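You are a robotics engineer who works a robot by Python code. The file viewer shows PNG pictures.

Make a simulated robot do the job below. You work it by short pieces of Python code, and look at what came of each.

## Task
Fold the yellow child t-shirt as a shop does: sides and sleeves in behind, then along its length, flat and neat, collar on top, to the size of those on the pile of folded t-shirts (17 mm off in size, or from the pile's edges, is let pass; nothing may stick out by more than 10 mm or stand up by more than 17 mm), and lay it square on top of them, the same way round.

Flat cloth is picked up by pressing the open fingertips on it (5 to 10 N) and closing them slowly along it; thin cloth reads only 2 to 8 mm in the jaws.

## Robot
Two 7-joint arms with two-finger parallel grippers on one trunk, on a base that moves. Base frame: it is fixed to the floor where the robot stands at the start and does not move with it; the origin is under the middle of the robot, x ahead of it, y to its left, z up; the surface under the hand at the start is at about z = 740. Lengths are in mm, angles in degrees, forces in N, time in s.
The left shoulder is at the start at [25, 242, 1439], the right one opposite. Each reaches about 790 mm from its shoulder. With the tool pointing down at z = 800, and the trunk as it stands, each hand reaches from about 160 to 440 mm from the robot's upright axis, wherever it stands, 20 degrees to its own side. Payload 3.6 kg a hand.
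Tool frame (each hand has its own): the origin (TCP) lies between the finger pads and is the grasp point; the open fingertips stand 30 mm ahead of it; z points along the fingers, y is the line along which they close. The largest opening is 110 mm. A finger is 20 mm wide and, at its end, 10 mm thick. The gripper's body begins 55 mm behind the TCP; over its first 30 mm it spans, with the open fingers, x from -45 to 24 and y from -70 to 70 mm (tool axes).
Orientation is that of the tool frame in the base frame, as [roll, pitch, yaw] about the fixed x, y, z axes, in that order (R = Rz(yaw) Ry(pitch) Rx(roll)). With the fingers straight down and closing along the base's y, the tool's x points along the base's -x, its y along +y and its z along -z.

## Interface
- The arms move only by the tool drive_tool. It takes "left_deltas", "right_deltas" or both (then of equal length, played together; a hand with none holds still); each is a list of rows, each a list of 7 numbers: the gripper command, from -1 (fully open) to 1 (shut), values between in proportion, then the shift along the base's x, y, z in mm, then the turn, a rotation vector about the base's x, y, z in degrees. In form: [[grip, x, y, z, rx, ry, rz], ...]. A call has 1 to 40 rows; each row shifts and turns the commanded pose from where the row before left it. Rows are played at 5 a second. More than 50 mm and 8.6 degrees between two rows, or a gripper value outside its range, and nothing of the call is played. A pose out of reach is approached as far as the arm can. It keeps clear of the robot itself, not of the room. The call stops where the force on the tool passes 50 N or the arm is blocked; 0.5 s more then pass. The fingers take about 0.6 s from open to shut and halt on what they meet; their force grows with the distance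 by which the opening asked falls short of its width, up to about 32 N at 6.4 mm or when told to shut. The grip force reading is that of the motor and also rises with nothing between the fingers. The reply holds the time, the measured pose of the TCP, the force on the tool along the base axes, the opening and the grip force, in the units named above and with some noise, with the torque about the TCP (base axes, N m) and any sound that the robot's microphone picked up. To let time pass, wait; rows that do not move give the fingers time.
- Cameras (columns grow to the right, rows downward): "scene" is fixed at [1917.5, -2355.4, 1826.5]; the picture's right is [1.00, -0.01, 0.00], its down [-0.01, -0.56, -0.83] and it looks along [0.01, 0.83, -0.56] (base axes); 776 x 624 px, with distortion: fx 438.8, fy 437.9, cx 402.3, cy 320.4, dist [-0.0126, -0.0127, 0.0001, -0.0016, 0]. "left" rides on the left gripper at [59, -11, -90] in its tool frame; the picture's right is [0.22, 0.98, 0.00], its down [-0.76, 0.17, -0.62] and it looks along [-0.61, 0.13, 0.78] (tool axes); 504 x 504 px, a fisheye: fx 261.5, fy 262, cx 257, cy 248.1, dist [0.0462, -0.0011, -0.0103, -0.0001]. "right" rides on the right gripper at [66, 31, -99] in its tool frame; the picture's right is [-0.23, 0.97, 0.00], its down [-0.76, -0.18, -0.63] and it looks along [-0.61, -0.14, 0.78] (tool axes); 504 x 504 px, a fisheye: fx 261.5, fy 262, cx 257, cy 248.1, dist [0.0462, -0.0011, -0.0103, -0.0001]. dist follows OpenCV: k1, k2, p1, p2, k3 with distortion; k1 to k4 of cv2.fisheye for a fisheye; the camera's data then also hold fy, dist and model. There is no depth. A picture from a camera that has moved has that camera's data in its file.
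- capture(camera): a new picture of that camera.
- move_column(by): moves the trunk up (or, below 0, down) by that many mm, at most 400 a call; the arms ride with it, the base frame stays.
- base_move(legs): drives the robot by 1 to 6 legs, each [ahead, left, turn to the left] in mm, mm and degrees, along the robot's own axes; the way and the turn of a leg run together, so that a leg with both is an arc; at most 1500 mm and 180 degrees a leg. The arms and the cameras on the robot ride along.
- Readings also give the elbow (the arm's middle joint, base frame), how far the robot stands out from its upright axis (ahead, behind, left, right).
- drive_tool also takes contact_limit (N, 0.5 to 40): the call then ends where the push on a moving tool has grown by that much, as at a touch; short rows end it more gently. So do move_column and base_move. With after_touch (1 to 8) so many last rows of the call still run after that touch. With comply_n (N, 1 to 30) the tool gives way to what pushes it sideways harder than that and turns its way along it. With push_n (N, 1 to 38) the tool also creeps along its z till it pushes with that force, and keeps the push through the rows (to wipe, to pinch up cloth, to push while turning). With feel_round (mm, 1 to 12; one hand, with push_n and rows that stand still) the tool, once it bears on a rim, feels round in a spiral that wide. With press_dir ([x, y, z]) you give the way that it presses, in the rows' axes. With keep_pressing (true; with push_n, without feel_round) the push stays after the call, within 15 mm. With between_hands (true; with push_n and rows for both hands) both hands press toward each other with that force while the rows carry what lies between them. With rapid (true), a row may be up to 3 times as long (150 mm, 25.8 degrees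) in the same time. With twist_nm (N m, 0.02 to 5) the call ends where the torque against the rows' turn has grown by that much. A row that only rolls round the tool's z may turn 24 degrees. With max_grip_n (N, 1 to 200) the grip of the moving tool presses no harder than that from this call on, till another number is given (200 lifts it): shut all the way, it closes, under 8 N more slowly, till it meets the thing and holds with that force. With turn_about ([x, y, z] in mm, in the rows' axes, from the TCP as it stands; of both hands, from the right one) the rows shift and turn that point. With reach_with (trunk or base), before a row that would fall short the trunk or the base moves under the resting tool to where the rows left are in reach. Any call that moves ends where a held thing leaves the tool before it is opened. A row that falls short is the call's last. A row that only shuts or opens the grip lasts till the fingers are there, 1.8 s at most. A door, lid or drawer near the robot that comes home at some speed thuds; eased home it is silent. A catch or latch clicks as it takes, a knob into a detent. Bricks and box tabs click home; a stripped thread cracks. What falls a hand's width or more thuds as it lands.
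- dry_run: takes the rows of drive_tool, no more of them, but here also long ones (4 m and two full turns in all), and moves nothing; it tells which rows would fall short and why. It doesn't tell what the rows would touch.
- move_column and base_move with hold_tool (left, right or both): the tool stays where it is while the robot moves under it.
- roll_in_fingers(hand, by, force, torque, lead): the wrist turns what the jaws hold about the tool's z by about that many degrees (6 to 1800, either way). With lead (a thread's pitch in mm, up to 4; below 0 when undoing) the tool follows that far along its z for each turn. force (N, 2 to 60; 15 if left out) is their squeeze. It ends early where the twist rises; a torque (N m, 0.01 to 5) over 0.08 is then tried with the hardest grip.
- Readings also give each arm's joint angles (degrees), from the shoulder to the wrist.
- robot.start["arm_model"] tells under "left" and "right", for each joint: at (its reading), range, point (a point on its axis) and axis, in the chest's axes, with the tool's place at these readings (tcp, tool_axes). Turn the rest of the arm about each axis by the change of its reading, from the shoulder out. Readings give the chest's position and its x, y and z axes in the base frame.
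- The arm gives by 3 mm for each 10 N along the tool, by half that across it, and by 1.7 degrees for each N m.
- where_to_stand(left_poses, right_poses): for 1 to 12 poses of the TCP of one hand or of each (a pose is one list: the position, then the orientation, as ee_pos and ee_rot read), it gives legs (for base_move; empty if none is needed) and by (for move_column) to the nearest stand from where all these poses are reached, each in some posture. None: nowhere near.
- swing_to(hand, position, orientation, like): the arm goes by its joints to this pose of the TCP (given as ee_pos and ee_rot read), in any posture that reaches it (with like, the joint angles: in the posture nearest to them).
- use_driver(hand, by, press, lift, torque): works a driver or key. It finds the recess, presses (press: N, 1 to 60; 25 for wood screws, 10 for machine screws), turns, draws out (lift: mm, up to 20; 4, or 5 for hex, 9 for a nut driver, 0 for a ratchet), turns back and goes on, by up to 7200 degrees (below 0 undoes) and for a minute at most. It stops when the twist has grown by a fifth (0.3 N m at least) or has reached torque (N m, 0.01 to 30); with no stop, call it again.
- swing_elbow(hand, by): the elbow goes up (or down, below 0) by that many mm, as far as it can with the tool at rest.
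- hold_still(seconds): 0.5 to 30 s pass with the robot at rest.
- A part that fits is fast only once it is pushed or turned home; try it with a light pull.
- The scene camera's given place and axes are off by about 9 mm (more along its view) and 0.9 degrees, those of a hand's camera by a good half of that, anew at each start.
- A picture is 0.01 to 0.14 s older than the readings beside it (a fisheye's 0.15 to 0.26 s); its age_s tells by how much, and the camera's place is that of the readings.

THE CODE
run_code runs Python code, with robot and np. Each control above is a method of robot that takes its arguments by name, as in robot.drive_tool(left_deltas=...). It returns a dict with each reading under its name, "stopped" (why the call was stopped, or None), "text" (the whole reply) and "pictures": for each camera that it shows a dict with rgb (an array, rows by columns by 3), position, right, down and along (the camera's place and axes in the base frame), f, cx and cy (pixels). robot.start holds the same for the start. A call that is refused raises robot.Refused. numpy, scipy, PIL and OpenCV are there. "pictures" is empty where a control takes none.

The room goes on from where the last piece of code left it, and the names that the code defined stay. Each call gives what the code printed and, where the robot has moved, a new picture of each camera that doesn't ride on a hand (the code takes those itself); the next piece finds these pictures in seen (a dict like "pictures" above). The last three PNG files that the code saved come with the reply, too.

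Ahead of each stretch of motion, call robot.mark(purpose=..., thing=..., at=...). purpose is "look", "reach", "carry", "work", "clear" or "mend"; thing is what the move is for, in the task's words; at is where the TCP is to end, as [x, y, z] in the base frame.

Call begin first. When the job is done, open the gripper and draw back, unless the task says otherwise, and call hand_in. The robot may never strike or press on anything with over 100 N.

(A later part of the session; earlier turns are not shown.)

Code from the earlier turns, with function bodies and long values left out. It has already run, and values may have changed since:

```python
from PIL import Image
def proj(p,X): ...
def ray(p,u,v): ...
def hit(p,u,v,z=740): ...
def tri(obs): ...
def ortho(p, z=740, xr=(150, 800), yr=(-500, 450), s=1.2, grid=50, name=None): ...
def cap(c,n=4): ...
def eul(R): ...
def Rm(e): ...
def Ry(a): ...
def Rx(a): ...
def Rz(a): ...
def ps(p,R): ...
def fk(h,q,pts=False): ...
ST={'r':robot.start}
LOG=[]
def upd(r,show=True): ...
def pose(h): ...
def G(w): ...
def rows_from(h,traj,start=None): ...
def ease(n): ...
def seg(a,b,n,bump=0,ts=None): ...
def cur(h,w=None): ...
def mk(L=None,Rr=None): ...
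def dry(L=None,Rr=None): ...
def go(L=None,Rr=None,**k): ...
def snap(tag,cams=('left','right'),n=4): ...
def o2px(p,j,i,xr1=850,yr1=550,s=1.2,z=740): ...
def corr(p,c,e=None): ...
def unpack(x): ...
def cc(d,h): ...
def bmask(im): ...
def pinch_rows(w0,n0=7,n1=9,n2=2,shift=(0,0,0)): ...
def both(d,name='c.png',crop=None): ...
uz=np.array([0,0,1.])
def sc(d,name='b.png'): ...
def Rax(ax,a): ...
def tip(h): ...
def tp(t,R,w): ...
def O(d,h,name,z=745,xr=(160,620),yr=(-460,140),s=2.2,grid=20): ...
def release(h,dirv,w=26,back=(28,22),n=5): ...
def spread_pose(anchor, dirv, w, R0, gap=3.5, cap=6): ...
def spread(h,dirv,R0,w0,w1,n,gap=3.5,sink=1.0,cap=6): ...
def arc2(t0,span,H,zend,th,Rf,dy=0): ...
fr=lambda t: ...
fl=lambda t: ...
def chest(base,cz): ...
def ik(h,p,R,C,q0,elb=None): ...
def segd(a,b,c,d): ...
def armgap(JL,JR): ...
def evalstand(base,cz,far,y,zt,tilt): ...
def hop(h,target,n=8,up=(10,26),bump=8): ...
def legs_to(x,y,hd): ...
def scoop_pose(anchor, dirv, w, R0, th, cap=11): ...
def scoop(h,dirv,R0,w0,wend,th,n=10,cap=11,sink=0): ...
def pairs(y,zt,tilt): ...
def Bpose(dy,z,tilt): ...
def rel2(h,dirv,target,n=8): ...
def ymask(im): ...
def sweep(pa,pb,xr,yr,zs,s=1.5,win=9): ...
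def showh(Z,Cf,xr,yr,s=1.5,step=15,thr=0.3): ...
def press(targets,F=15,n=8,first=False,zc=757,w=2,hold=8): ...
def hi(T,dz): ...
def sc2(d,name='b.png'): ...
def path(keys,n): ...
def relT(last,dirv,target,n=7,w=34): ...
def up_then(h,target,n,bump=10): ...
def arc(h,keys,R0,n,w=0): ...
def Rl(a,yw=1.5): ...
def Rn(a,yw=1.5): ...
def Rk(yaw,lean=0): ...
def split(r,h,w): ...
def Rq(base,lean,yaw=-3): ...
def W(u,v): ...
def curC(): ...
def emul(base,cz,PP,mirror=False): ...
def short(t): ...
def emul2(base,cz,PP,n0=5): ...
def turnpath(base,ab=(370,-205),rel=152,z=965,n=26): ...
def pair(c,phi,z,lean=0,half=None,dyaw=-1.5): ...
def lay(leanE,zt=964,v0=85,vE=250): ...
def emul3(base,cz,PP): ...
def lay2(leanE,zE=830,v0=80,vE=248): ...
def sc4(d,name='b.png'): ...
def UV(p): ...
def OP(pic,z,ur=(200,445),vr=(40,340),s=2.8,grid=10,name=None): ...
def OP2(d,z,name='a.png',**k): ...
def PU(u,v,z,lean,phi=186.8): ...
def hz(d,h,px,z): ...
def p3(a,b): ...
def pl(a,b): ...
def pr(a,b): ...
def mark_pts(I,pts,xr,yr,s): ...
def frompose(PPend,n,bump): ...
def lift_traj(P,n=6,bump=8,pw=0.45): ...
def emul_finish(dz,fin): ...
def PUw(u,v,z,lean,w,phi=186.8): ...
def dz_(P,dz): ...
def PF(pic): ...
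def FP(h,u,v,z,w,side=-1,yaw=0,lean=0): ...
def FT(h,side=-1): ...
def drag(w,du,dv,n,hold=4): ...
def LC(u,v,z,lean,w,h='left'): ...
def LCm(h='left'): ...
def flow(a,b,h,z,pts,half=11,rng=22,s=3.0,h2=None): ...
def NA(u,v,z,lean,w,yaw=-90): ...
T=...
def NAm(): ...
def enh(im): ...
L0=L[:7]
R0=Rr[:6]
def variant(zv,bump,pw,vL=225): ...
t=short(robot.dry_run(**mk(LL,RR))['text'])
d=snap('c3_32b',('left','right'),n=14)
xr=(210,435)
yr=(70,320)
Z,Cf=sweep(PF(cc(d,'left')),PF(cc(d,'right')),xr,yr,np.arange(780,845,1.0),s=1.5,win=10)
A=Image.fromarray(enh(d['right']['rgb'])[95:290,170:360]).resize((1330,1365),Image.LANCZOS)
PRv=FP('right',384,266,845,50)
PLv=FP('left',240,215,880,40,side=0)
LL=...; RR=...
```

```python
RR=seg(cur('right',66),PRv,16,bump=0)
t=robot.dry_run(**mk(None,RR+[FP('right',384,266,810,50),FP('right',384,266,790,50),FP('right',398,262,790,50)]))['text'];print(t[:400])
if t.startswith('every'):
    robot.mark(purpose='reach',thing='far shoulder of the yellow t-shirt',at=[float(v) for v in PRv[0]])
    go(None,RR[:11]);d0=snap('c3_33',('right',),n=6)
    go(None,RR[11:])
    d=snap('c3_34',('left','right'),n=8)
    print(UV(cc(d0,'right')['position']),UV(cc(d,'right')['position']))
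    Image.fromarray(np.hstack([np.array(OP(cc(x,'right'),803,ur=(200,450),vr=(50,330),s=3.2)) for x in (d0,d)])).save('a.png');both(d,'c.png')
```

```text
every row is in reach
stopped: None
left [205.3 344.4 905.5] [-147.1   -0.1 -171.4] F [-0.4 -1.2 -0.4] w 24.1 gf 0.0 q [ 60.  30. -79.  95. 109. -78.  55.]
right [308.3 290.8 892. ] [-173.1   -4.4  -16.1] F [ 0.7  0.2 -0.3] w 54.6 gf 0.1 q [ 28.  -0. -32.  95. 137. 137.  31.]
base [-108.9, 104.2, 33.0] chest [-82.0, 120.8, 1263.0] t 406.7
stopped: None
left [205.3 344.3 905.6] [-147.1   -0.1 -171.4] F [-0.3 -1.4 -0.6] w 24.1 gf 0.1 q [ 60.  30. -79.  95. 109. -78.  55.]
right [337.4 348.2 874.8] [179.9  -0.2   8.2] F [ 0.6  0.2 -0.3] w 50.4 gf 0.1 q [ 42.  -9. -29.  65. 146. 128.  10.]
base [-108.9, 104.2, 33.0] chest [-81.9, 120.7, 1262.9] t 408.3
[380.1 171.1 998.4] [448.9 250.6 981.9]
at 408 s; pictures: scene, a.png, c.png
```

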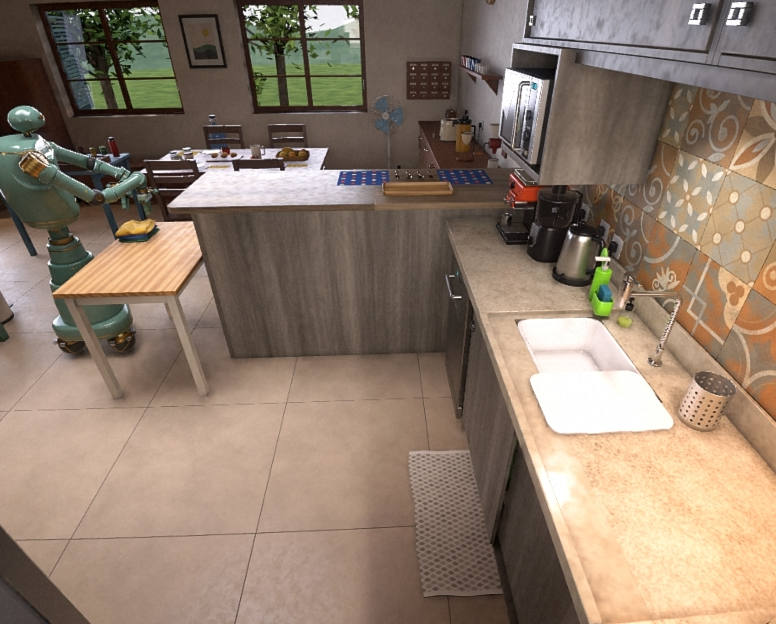

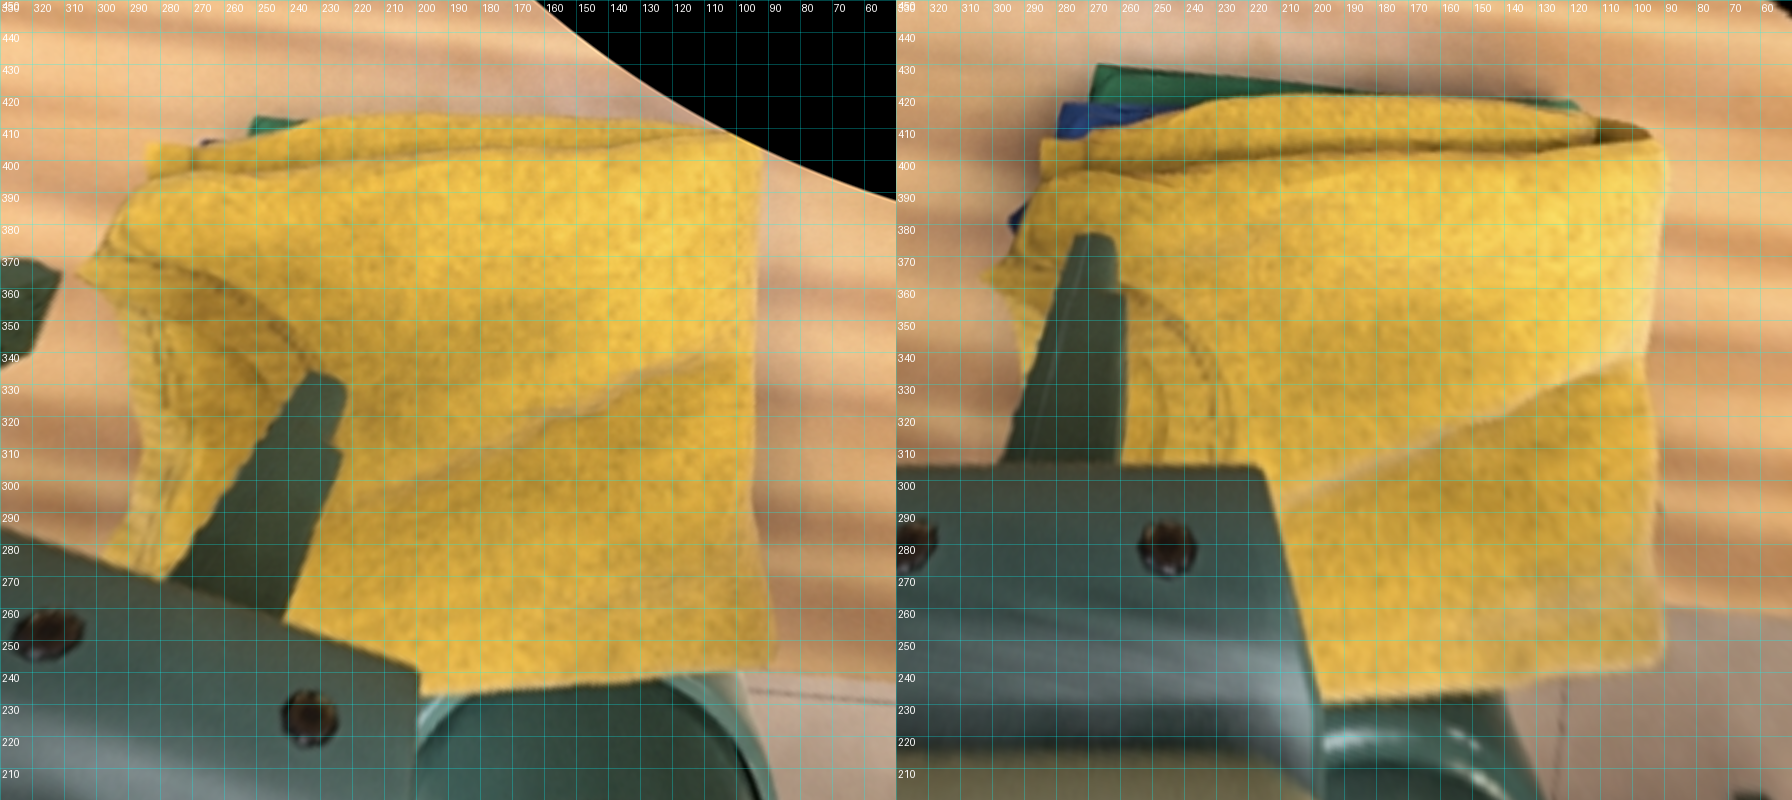

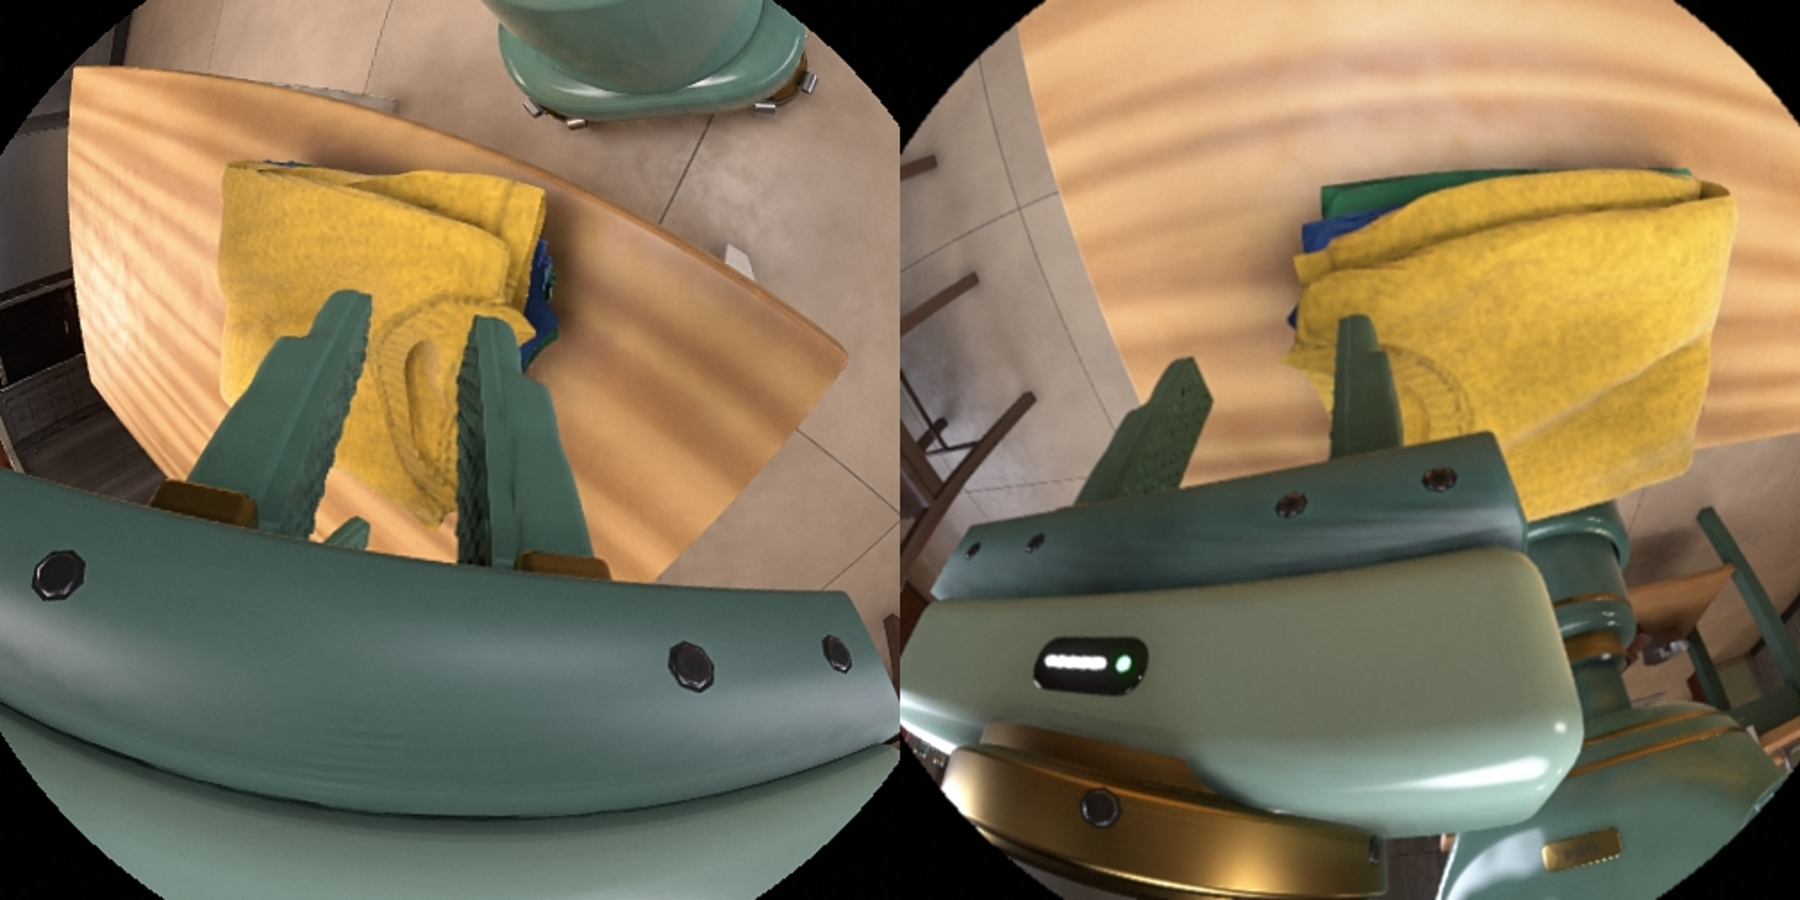

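```python
import inspect
d=snap('c0',['left','right','scene'],3) if False else None
from PIL import Image
pl=robot.capture(camera='left'); pr=robot.capture(camera='right')
print(pl.keys())
Image.fromarray(np.hstack([pl['pictures']['left']['rgb'],pr['pictures']['right']['rgb']])).resize((2016,1008),Image.LANCZOS).save('k0.png')
print(pl['text'][:1500])
```

```text
dict_keys(['stopped', 'text', 'taken', 'pictures'])
taken
at 408 s; pictures: none, as the robot has not moved
```

View k0.png

```text
The path k0.png is not an absolute path, it should start with `/`. Maybe you meant /k0.png?
```

```python
import os
print(os.getcwd())
print([f for f in os.listdir('.') if f.endswith('png')][-10:])
d=snap('k1')
print(d.keys())
im=np.hstack([d['left']['rgb'],d['right']['rgb']])
Image.fromarray(im.astype(np.uint8)).resize((2016,1008),Image.LANCZOS).save('k1.png')
import dis
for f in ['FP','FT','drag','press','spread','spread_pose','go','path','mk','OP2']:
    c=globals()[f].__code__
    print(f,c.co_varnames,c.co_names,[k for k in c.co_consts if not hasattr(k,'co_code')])
```

```text
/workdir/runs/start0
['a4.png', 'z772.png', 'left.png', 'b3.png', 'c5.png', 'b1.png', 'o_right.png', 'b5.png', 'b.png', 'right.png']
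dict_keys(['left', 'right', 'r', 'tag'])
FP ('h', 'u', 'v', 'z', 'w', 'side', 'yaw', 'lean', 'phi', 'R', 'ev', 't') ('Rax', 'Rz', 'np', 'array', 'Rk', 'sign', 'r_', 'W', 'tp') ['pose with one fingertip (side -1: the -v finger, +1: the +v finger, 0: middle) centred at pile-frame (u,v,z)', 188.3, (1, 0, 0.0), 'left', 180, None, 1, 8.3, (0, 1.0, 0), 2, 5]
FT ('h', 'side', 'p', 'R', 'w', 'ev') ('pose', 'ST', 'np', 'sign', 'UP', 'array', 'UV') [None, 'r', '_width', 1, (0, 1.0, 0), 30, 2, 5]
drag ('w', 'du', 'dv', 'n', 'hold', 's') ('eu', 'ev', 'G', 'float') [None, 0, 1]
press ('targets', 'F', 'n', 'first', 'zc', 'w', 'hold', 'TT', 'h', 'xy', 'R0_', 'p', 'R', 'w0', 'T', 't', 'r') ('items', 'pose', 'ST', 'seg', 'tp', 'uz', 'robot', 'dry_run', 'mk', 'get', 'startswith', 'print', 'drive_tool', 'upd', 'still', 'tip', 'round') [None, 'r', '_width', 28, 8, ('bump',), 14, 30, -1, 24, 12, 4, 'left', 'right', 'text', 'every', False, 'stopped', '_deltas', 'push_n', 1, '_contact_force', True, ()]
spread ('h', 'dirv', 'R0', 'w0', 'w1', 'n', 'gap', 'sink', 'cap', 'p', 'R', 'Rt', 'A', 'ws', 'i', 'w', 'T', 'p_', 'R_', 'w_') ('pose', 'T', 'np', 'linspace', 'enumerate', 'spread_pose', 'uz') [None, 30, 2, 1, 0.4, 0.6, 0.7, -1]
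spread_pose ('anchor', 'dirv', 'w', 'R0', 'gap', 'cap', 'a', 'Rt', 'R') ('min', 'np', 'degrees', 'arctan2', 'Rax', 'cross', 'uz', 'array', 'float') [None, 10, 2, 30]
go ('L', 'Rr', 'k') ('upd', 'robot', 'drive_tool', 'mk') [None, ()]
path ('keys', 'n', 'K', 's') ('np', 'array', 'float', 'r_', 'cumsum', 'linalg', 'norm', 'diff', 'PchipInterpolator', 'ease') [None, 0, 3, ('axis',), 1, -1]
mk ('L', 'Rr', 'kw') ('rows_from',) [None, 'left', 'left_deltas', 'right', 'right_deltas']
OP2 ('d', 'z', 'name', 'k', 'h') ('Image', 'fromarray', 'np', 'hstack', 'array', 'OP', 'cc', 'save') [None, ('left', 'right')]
at 408 s; pictures: none, as the robot has not moved
```

View /workdir/runs/start0/k1.png

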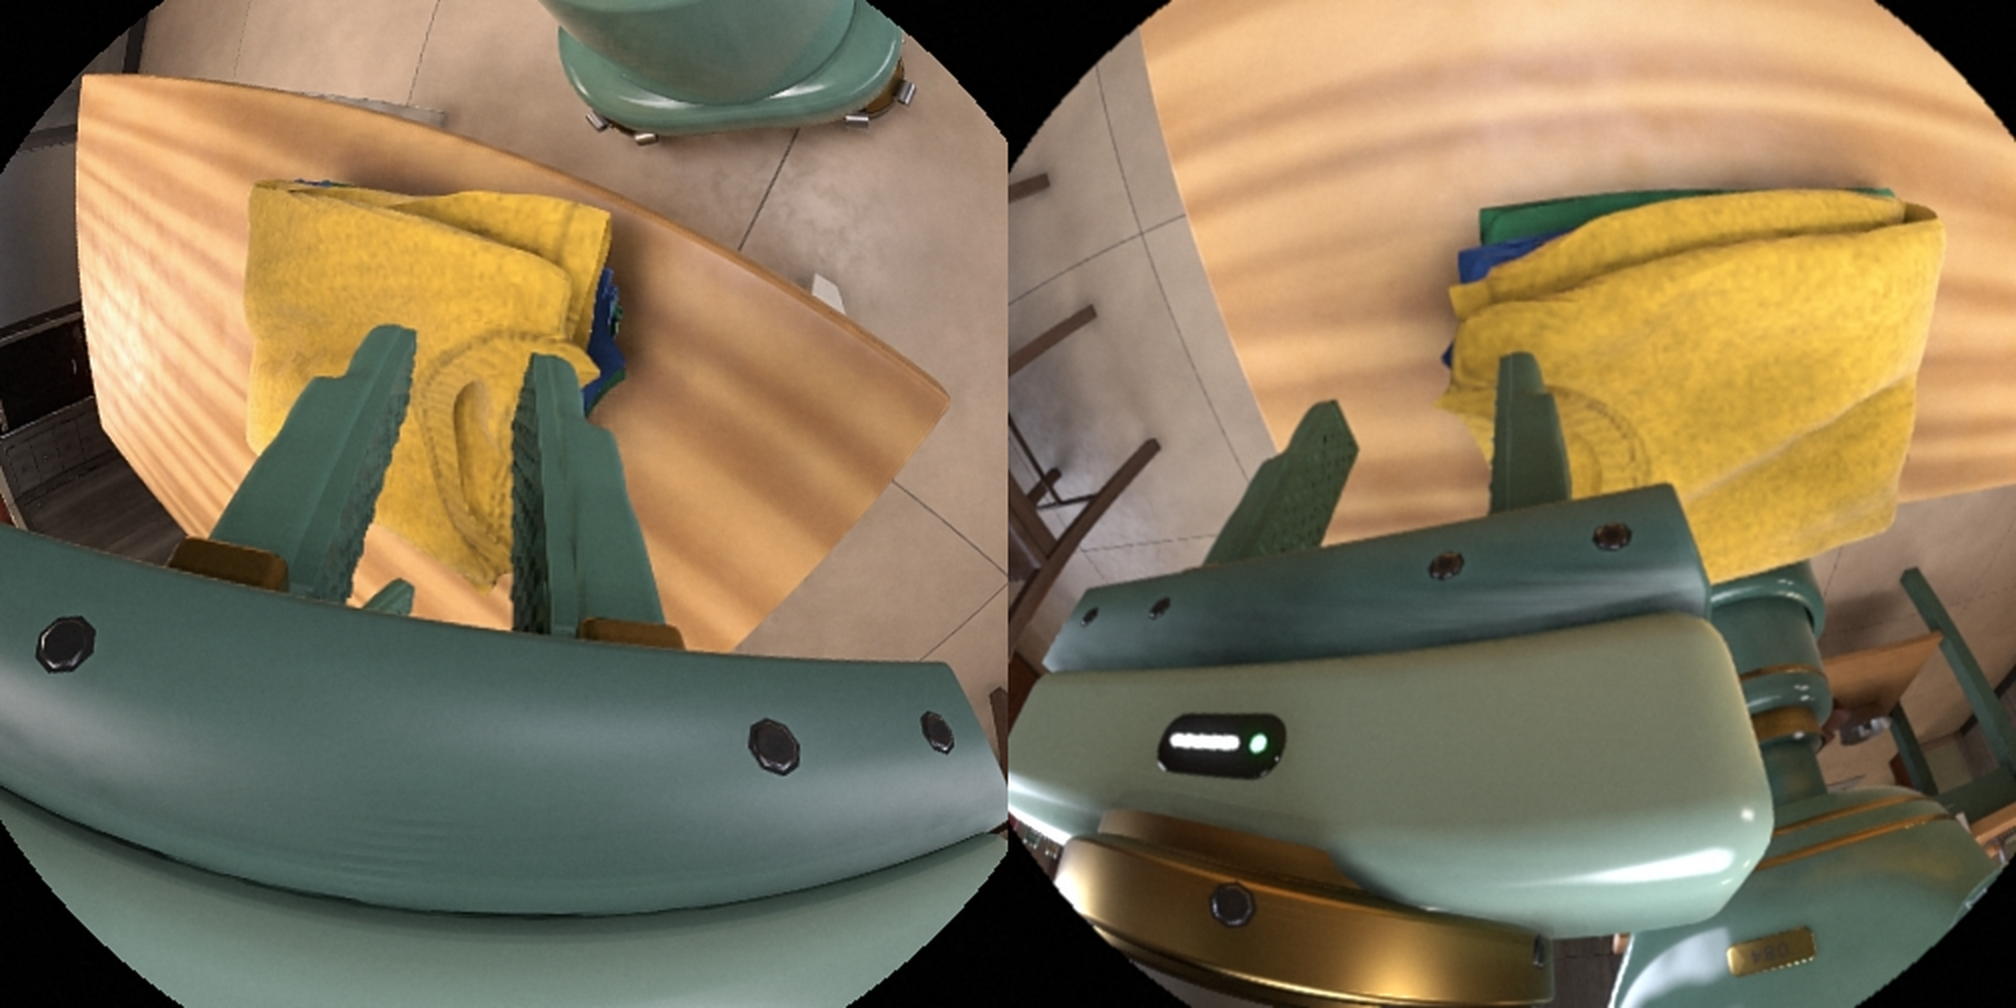

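```python
OP2(d,797,'k2.png',ur=(195,445),vr=(60,330),s=3.4)
print(FT('right'),FT('right',1))
```

```text
[384.2 265.6 844.9] [384.3 326.  844.7]
at 408 s; pictures: k2.png
```

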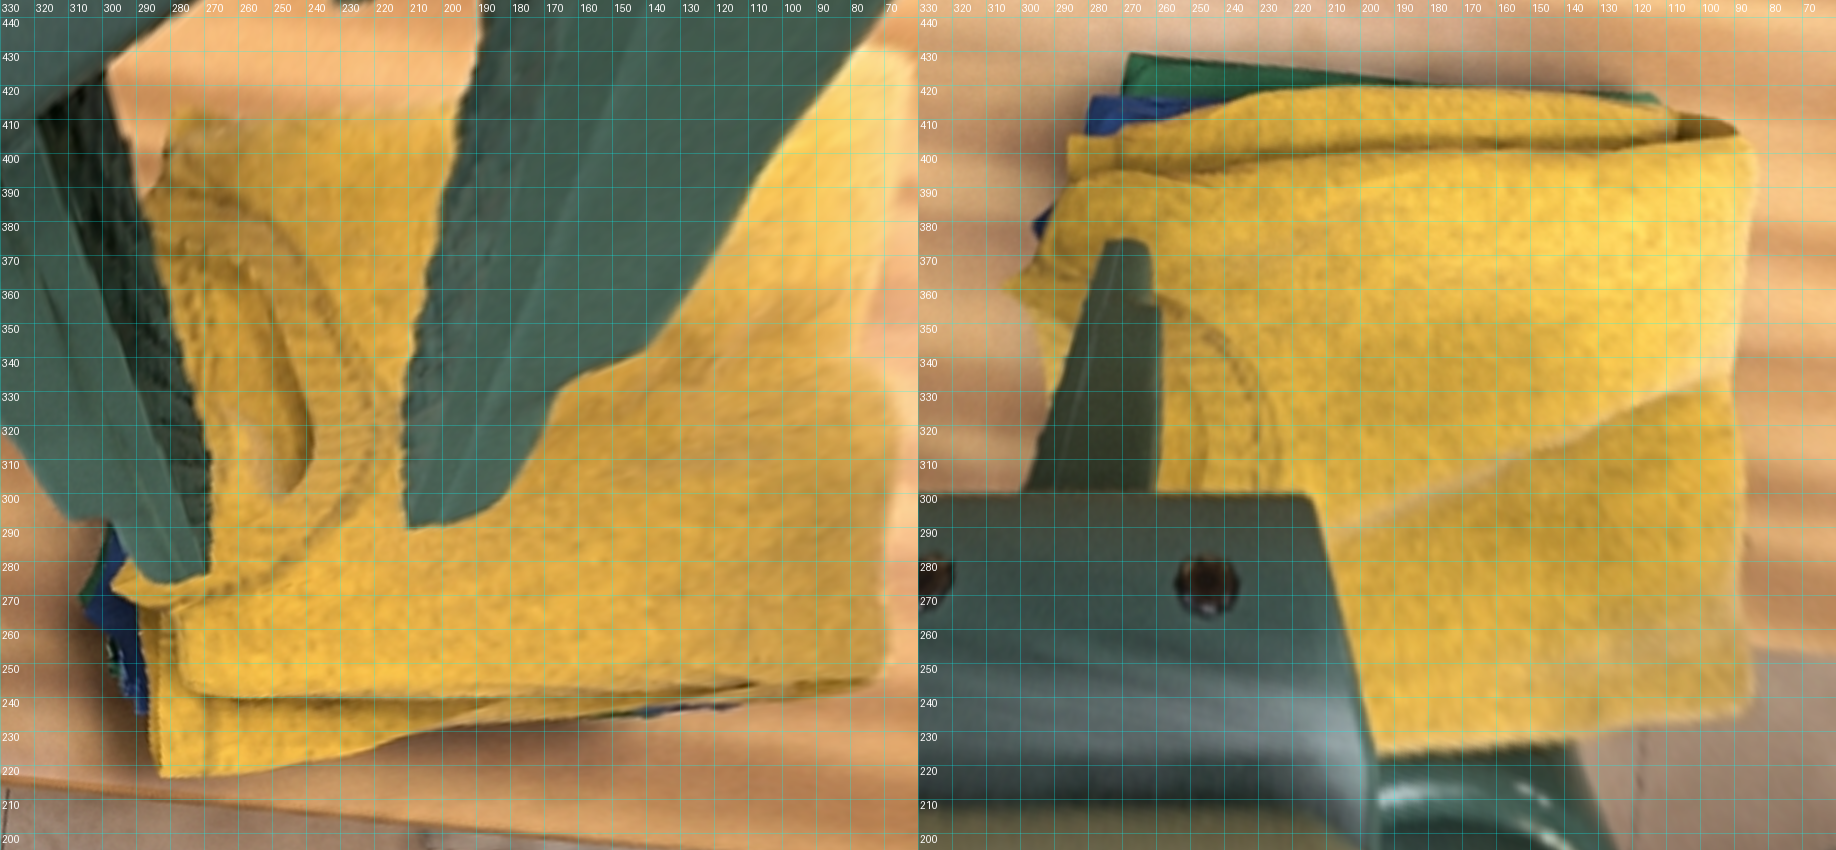

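View /workdir/runs/start0/k2.png

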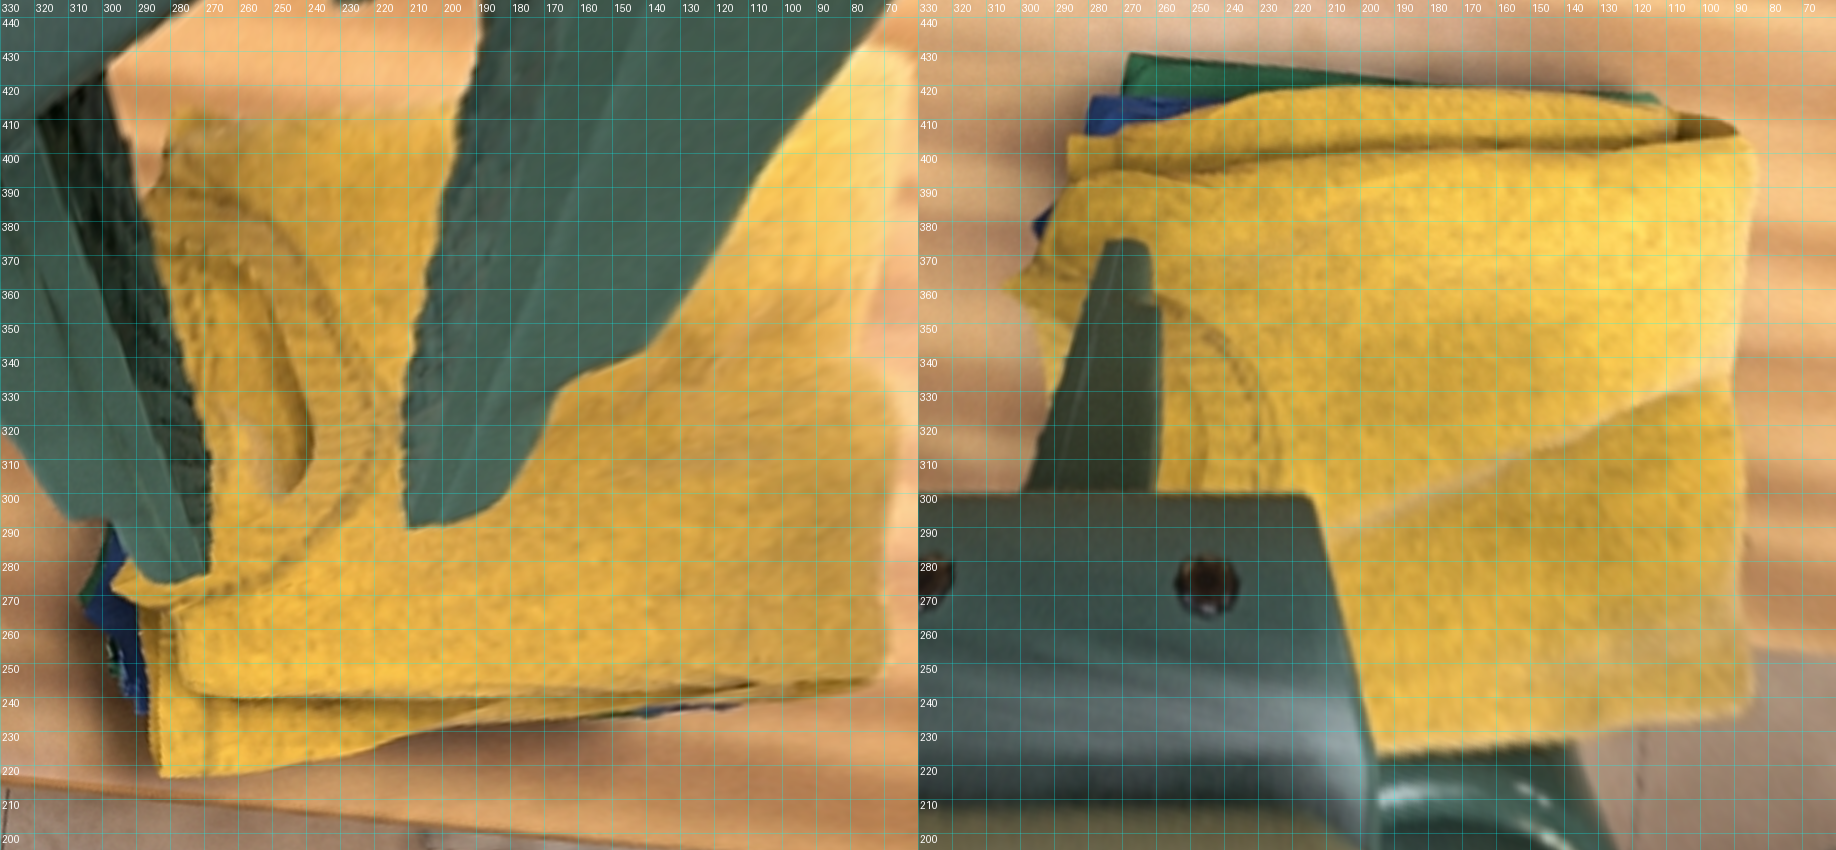

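```python
L=LOG if isinstance(LOG,list) else list(LOG.values())
def OB(pic,z,xr,yr,s=2.5):
    # base-frame ortho view with grid
    from PIL import ImageDraw
    import cv2
    xs=np.arange(xr[1],xr[0],-1/s); ys=np.arange(yr[1],yr[0],-1/s)
    X,Y=np.meshgrid(xs,ys,indexing='ij')
    P=np.stack([X,Y,np.full_like(X,z)],-1).reshape(-1,3)
    uv=proj(pic,P).reshape(X.shape+(2,)).astype(np.float32)
    im=cv2.remap(np.asarray(pic['rgb']).astype(np.uint8),uv[...,0],uv[...,1],cv2.INTER_CUBIC)
    I=Image.fromarray(im); D=ImageDraw.Draw(I,'RGBA')
    for x in range(int(xr[0])//20*20,int(xr[1])+1,20):
        yy=(xr[1]-x)*s; D.line([(0,yy),(I.width,yy)],fill=(0,255,255,70)); D.text((2,yy),str(x),fill=(255,255,255))
    for y in range(int(yr[0])//20*20,int(yr[1])+1,20):
        xx=(yr[1]-y)*s; D.line([(xx,0),(xx,I.height)],fill=(0,255,255,70)); D.text((xx+2,2),str(y),fill=(255,255,255))
    return np.array(I)
ims=[]
for i in (75,85):
    ims.append(np.hstack([OB(cc(L[i],h),747,(200,470),(-520,-40),2.0) for h in ('left','right')]))
Image.fromarray(np.vstack(ims)).save('k3.png')
```

```text
at 408 s; pictures: k3.png
```

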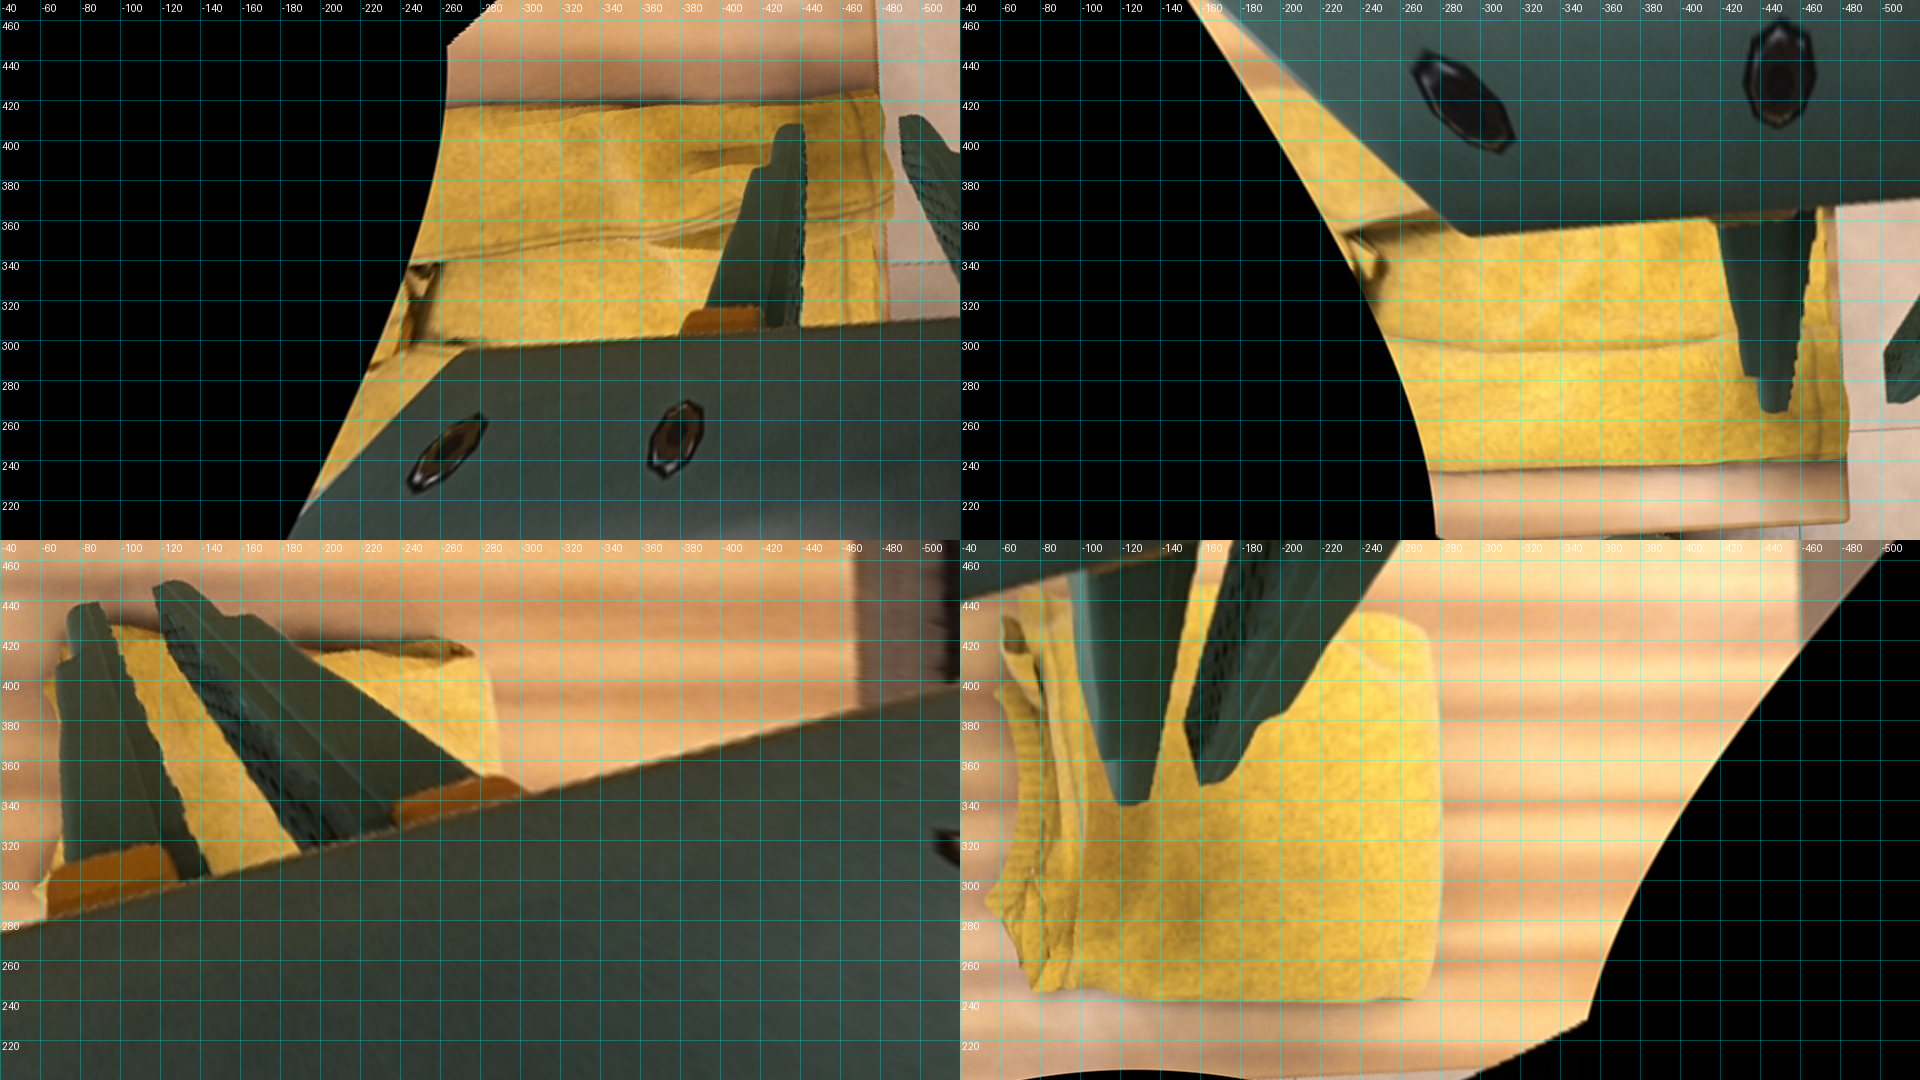

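```python
p,R=pose(ST['r'],'right')
T=FP('right',384,266,794,50)
print(T[0] if isinstance(T,tuple) else T)
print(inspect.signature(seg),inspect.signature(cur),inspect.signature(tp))
print(drag(50,8,-2,4,2))
```

```text
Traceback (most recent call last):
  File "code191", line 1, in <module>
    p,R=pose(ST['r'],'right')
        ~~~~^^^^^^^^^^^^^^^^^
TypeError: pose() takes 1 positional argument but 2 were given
at 408 s; pictures: none, as the robot has not moved
```

```python
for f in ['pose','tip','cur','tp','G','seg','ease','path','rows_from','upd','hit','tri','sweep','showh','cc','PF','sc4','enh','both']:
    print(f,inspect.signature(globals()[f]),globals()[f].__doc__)
print(FP('right',384,266,794,50))
print(cur('right'))
print(drag(50,8,-2,4,2))
dis.dis(seg)
```

```text
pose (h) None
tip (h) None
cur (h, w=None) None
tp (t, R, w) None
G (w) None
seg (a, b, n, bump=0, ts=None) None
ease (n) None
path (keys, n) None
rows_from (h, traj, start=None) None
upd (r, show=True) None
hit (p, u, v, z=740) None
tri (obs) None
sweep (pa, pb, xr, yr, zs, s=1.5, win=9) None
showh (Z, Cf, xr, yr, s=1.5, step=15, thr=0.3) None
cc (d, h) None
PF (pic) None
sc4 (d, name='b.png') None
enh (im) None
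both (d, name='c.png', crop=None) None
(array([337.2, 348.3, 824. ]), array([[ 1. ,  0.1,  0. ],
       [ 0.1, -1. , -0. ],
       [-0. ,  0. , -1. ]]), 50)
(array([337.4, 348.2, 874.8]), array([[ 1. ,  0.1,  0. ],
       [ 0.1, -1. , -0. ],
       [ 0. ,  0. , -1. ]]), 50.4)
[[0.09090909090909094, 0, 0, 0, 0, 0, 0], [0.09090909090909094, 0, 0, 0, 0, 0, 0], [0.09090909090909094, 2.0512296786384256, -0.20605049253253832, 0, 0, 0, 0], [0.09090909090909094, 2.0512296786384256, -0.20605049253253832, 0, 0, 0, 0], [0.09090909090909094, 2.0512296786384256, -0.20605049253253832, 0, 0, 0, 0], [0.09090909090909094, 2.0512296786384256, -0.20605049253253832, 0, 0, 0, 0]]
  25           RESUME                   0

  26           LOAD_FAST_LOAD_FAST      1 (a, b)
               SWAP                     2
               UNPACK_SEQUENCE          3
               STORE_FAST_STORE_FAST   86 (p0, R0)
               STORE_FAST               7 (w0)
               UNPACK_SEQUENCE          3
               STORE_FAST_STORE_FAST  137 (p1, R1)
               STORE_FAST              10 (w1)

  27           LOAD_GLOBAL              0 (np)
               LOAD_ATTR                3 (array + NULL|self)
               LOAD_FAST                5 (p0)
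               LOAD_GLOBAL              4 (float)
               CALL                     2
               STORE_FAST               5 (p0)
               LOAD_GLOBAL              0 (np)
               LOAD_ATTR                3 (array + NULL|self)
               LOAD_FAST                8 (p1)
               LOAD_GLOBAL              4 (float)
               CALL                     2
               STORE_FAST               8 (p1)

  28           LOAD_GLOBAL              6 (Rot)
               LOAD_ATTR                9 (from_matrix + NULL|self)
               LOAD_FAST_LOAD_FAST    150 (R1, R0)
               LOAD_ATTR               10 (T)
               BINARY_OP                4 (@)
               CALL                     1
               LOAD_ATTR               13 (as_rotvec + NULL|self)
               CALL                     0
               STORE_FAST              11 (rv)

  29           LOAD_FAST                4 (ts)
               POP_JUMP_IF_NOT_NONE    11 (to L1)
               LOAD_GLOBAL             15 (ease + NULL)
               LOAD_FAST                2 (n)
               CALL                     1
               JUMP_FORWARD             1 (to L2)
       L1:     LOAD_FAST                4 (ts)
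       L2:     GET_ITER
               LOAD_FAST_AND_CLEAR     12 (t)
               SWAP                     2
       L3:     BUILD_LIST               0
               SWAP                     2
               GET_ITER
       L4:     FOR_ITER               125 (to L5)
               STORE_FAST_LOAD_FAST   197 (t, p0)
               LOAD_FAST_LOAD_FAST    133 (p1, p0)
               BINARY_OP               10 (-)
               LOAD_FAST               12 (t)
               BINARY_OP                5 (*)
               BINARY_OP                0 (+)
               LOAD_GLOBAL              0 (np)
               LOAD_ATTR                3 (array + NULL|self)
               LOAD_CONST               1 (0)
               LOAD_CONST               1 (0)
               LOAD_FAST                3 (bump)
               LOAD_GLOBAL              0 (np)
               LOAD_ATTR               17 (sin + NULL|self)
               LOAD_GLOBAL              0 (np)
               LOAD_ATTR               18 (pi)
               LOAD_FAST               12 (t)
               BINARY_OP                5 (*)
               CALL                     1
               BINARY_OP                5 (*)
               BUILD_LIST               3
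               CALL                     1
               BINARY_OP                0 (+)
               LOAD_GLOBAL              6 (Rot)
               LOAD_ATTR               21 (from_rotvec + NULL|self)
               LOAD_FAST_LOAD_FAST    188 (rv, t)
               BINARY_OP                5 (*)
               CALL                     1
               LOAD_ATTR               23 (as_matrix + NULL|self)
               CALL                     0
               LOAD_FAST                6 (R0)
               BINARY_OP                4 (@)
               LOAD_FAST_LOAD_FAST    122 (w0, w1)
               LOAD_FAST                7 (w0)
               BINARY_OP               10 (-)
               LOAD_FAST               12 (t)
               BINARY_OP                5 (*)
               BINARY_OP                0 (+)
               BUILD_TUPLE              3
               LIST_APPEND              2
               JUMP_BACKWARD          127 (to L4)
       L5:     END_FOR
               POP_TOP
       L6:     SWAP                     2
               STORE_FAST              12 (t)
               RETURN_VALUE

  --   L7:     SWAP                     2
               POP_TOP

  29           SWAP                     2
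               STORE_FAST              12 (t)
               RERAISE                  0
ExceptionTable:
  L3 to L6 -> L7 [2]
at 408 s; pictures: none, as the robot has not moved
```

```python
T=FP('right',384,266,795,50)
robot.mark(purpose='mend',thing='yellow t-shirt: far shoulder, to draw the hem corner in',at=[float(x) for x in FP('right',396,263,791,50)[0]])
tr=seg(cur('right',50),T,6)
r=go(Rr=tr)
r=upd(robot.drive_tool(right_deltas=drag(50,12,-3,8,4),push_n=6))
print(FT('right'))
d=snap('k4'); OP2(d,792,'k4.png',ur=(195,445),vr=(60,330),s=3.4)
```

```text
stopped: None
left [205.2 344.4 905.5] [-147.1   -0.1 -171.4] F [-0.6 -1.2 -0.4] w 24.1 gf 0.0 q [ 60.  30. -79.  95. 109. -78.  55.]
right [337.1 348.3 825.5] [179.8   0.1   8.6] F [0.7 0.4 0.9] w 50.4 gf 0.1 q [ 40. -12. -24.  56. 146. 114.  13.]
base [-108.9, 104.2, 33.0] chest [-82.0, 120.9, 1262.9] t 409.8
stopped: None
left [204.8 344.4 905.7] [-147.1   -0.1 -171.4] F [-0.5 -1.5 -0.6] w 24.1 gf 0.0 q [ 60.  30. -79.  95. 109. -78.  55.]
right [347.8 346.9 822.1] [179.9   0.2   8.5] F [-1.9  0.5  5.3] w 50.4 gf 0.0 q [ 42. -12. -22.  53. 147. 112.  13.]
base [-108.9, 104.2, 33.0] chest [-82.3, 120.8, 1263.0] t 412.7
[394.2 262.8 792.2]
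at 413 s; pictures: scene, k4.png
```

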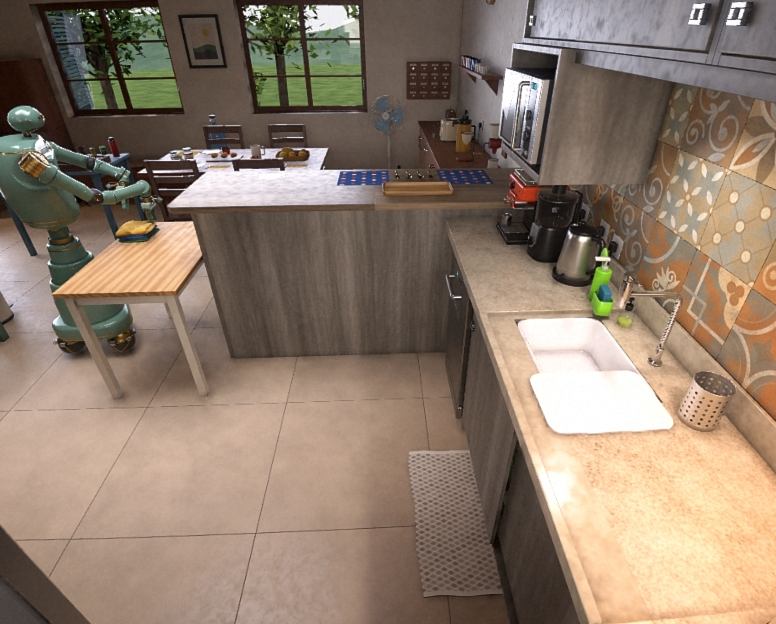

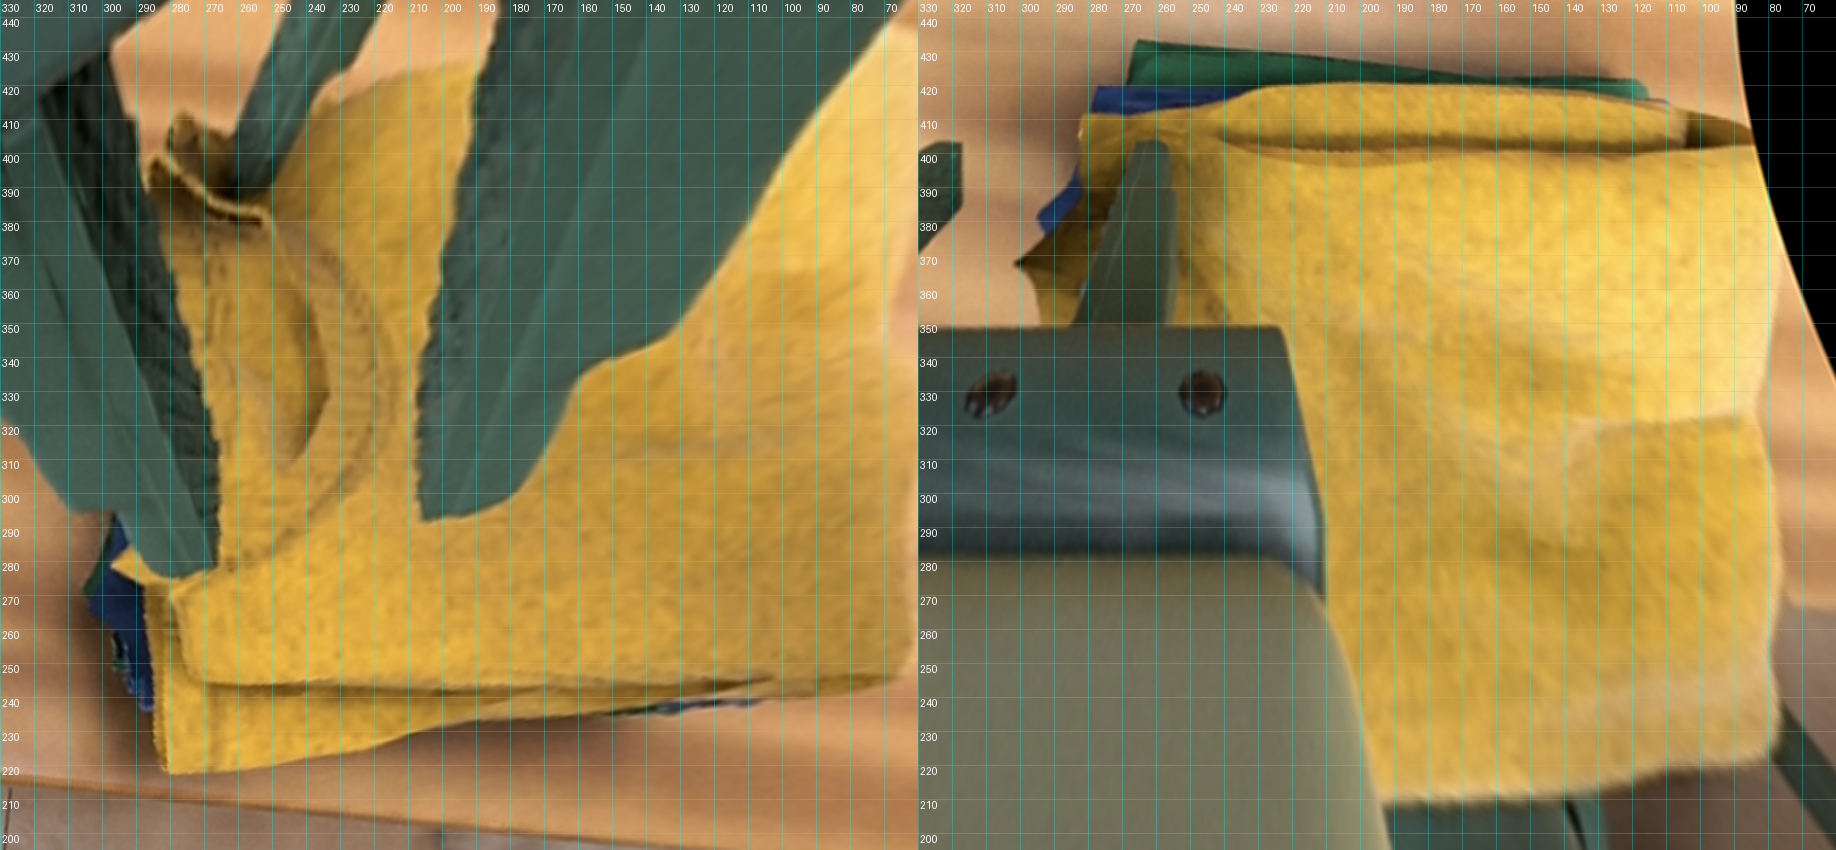

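```python
def Z(d,h,box,s=5):
    im=Image.fromarray(np.asarray(d[h]['rgb']).astype(np.uint8)).crop(box)
    return np.array(im.resize((im.width*s,im.height*s),Image.BICUBIC))
d0=L[136]
a=Z(d,'left',(110,70,330,300),4); a0=Z(d0,'left',(110,70,330,300),4)
Image.fromarray(np.hstack([a0,a])).save('k5.png')
Image.fromarray(Z(d,'right',(140,60,504,300),5)).save('k6.png')
```

```text
at 413 s; pictures: k5.png, k6.png
```

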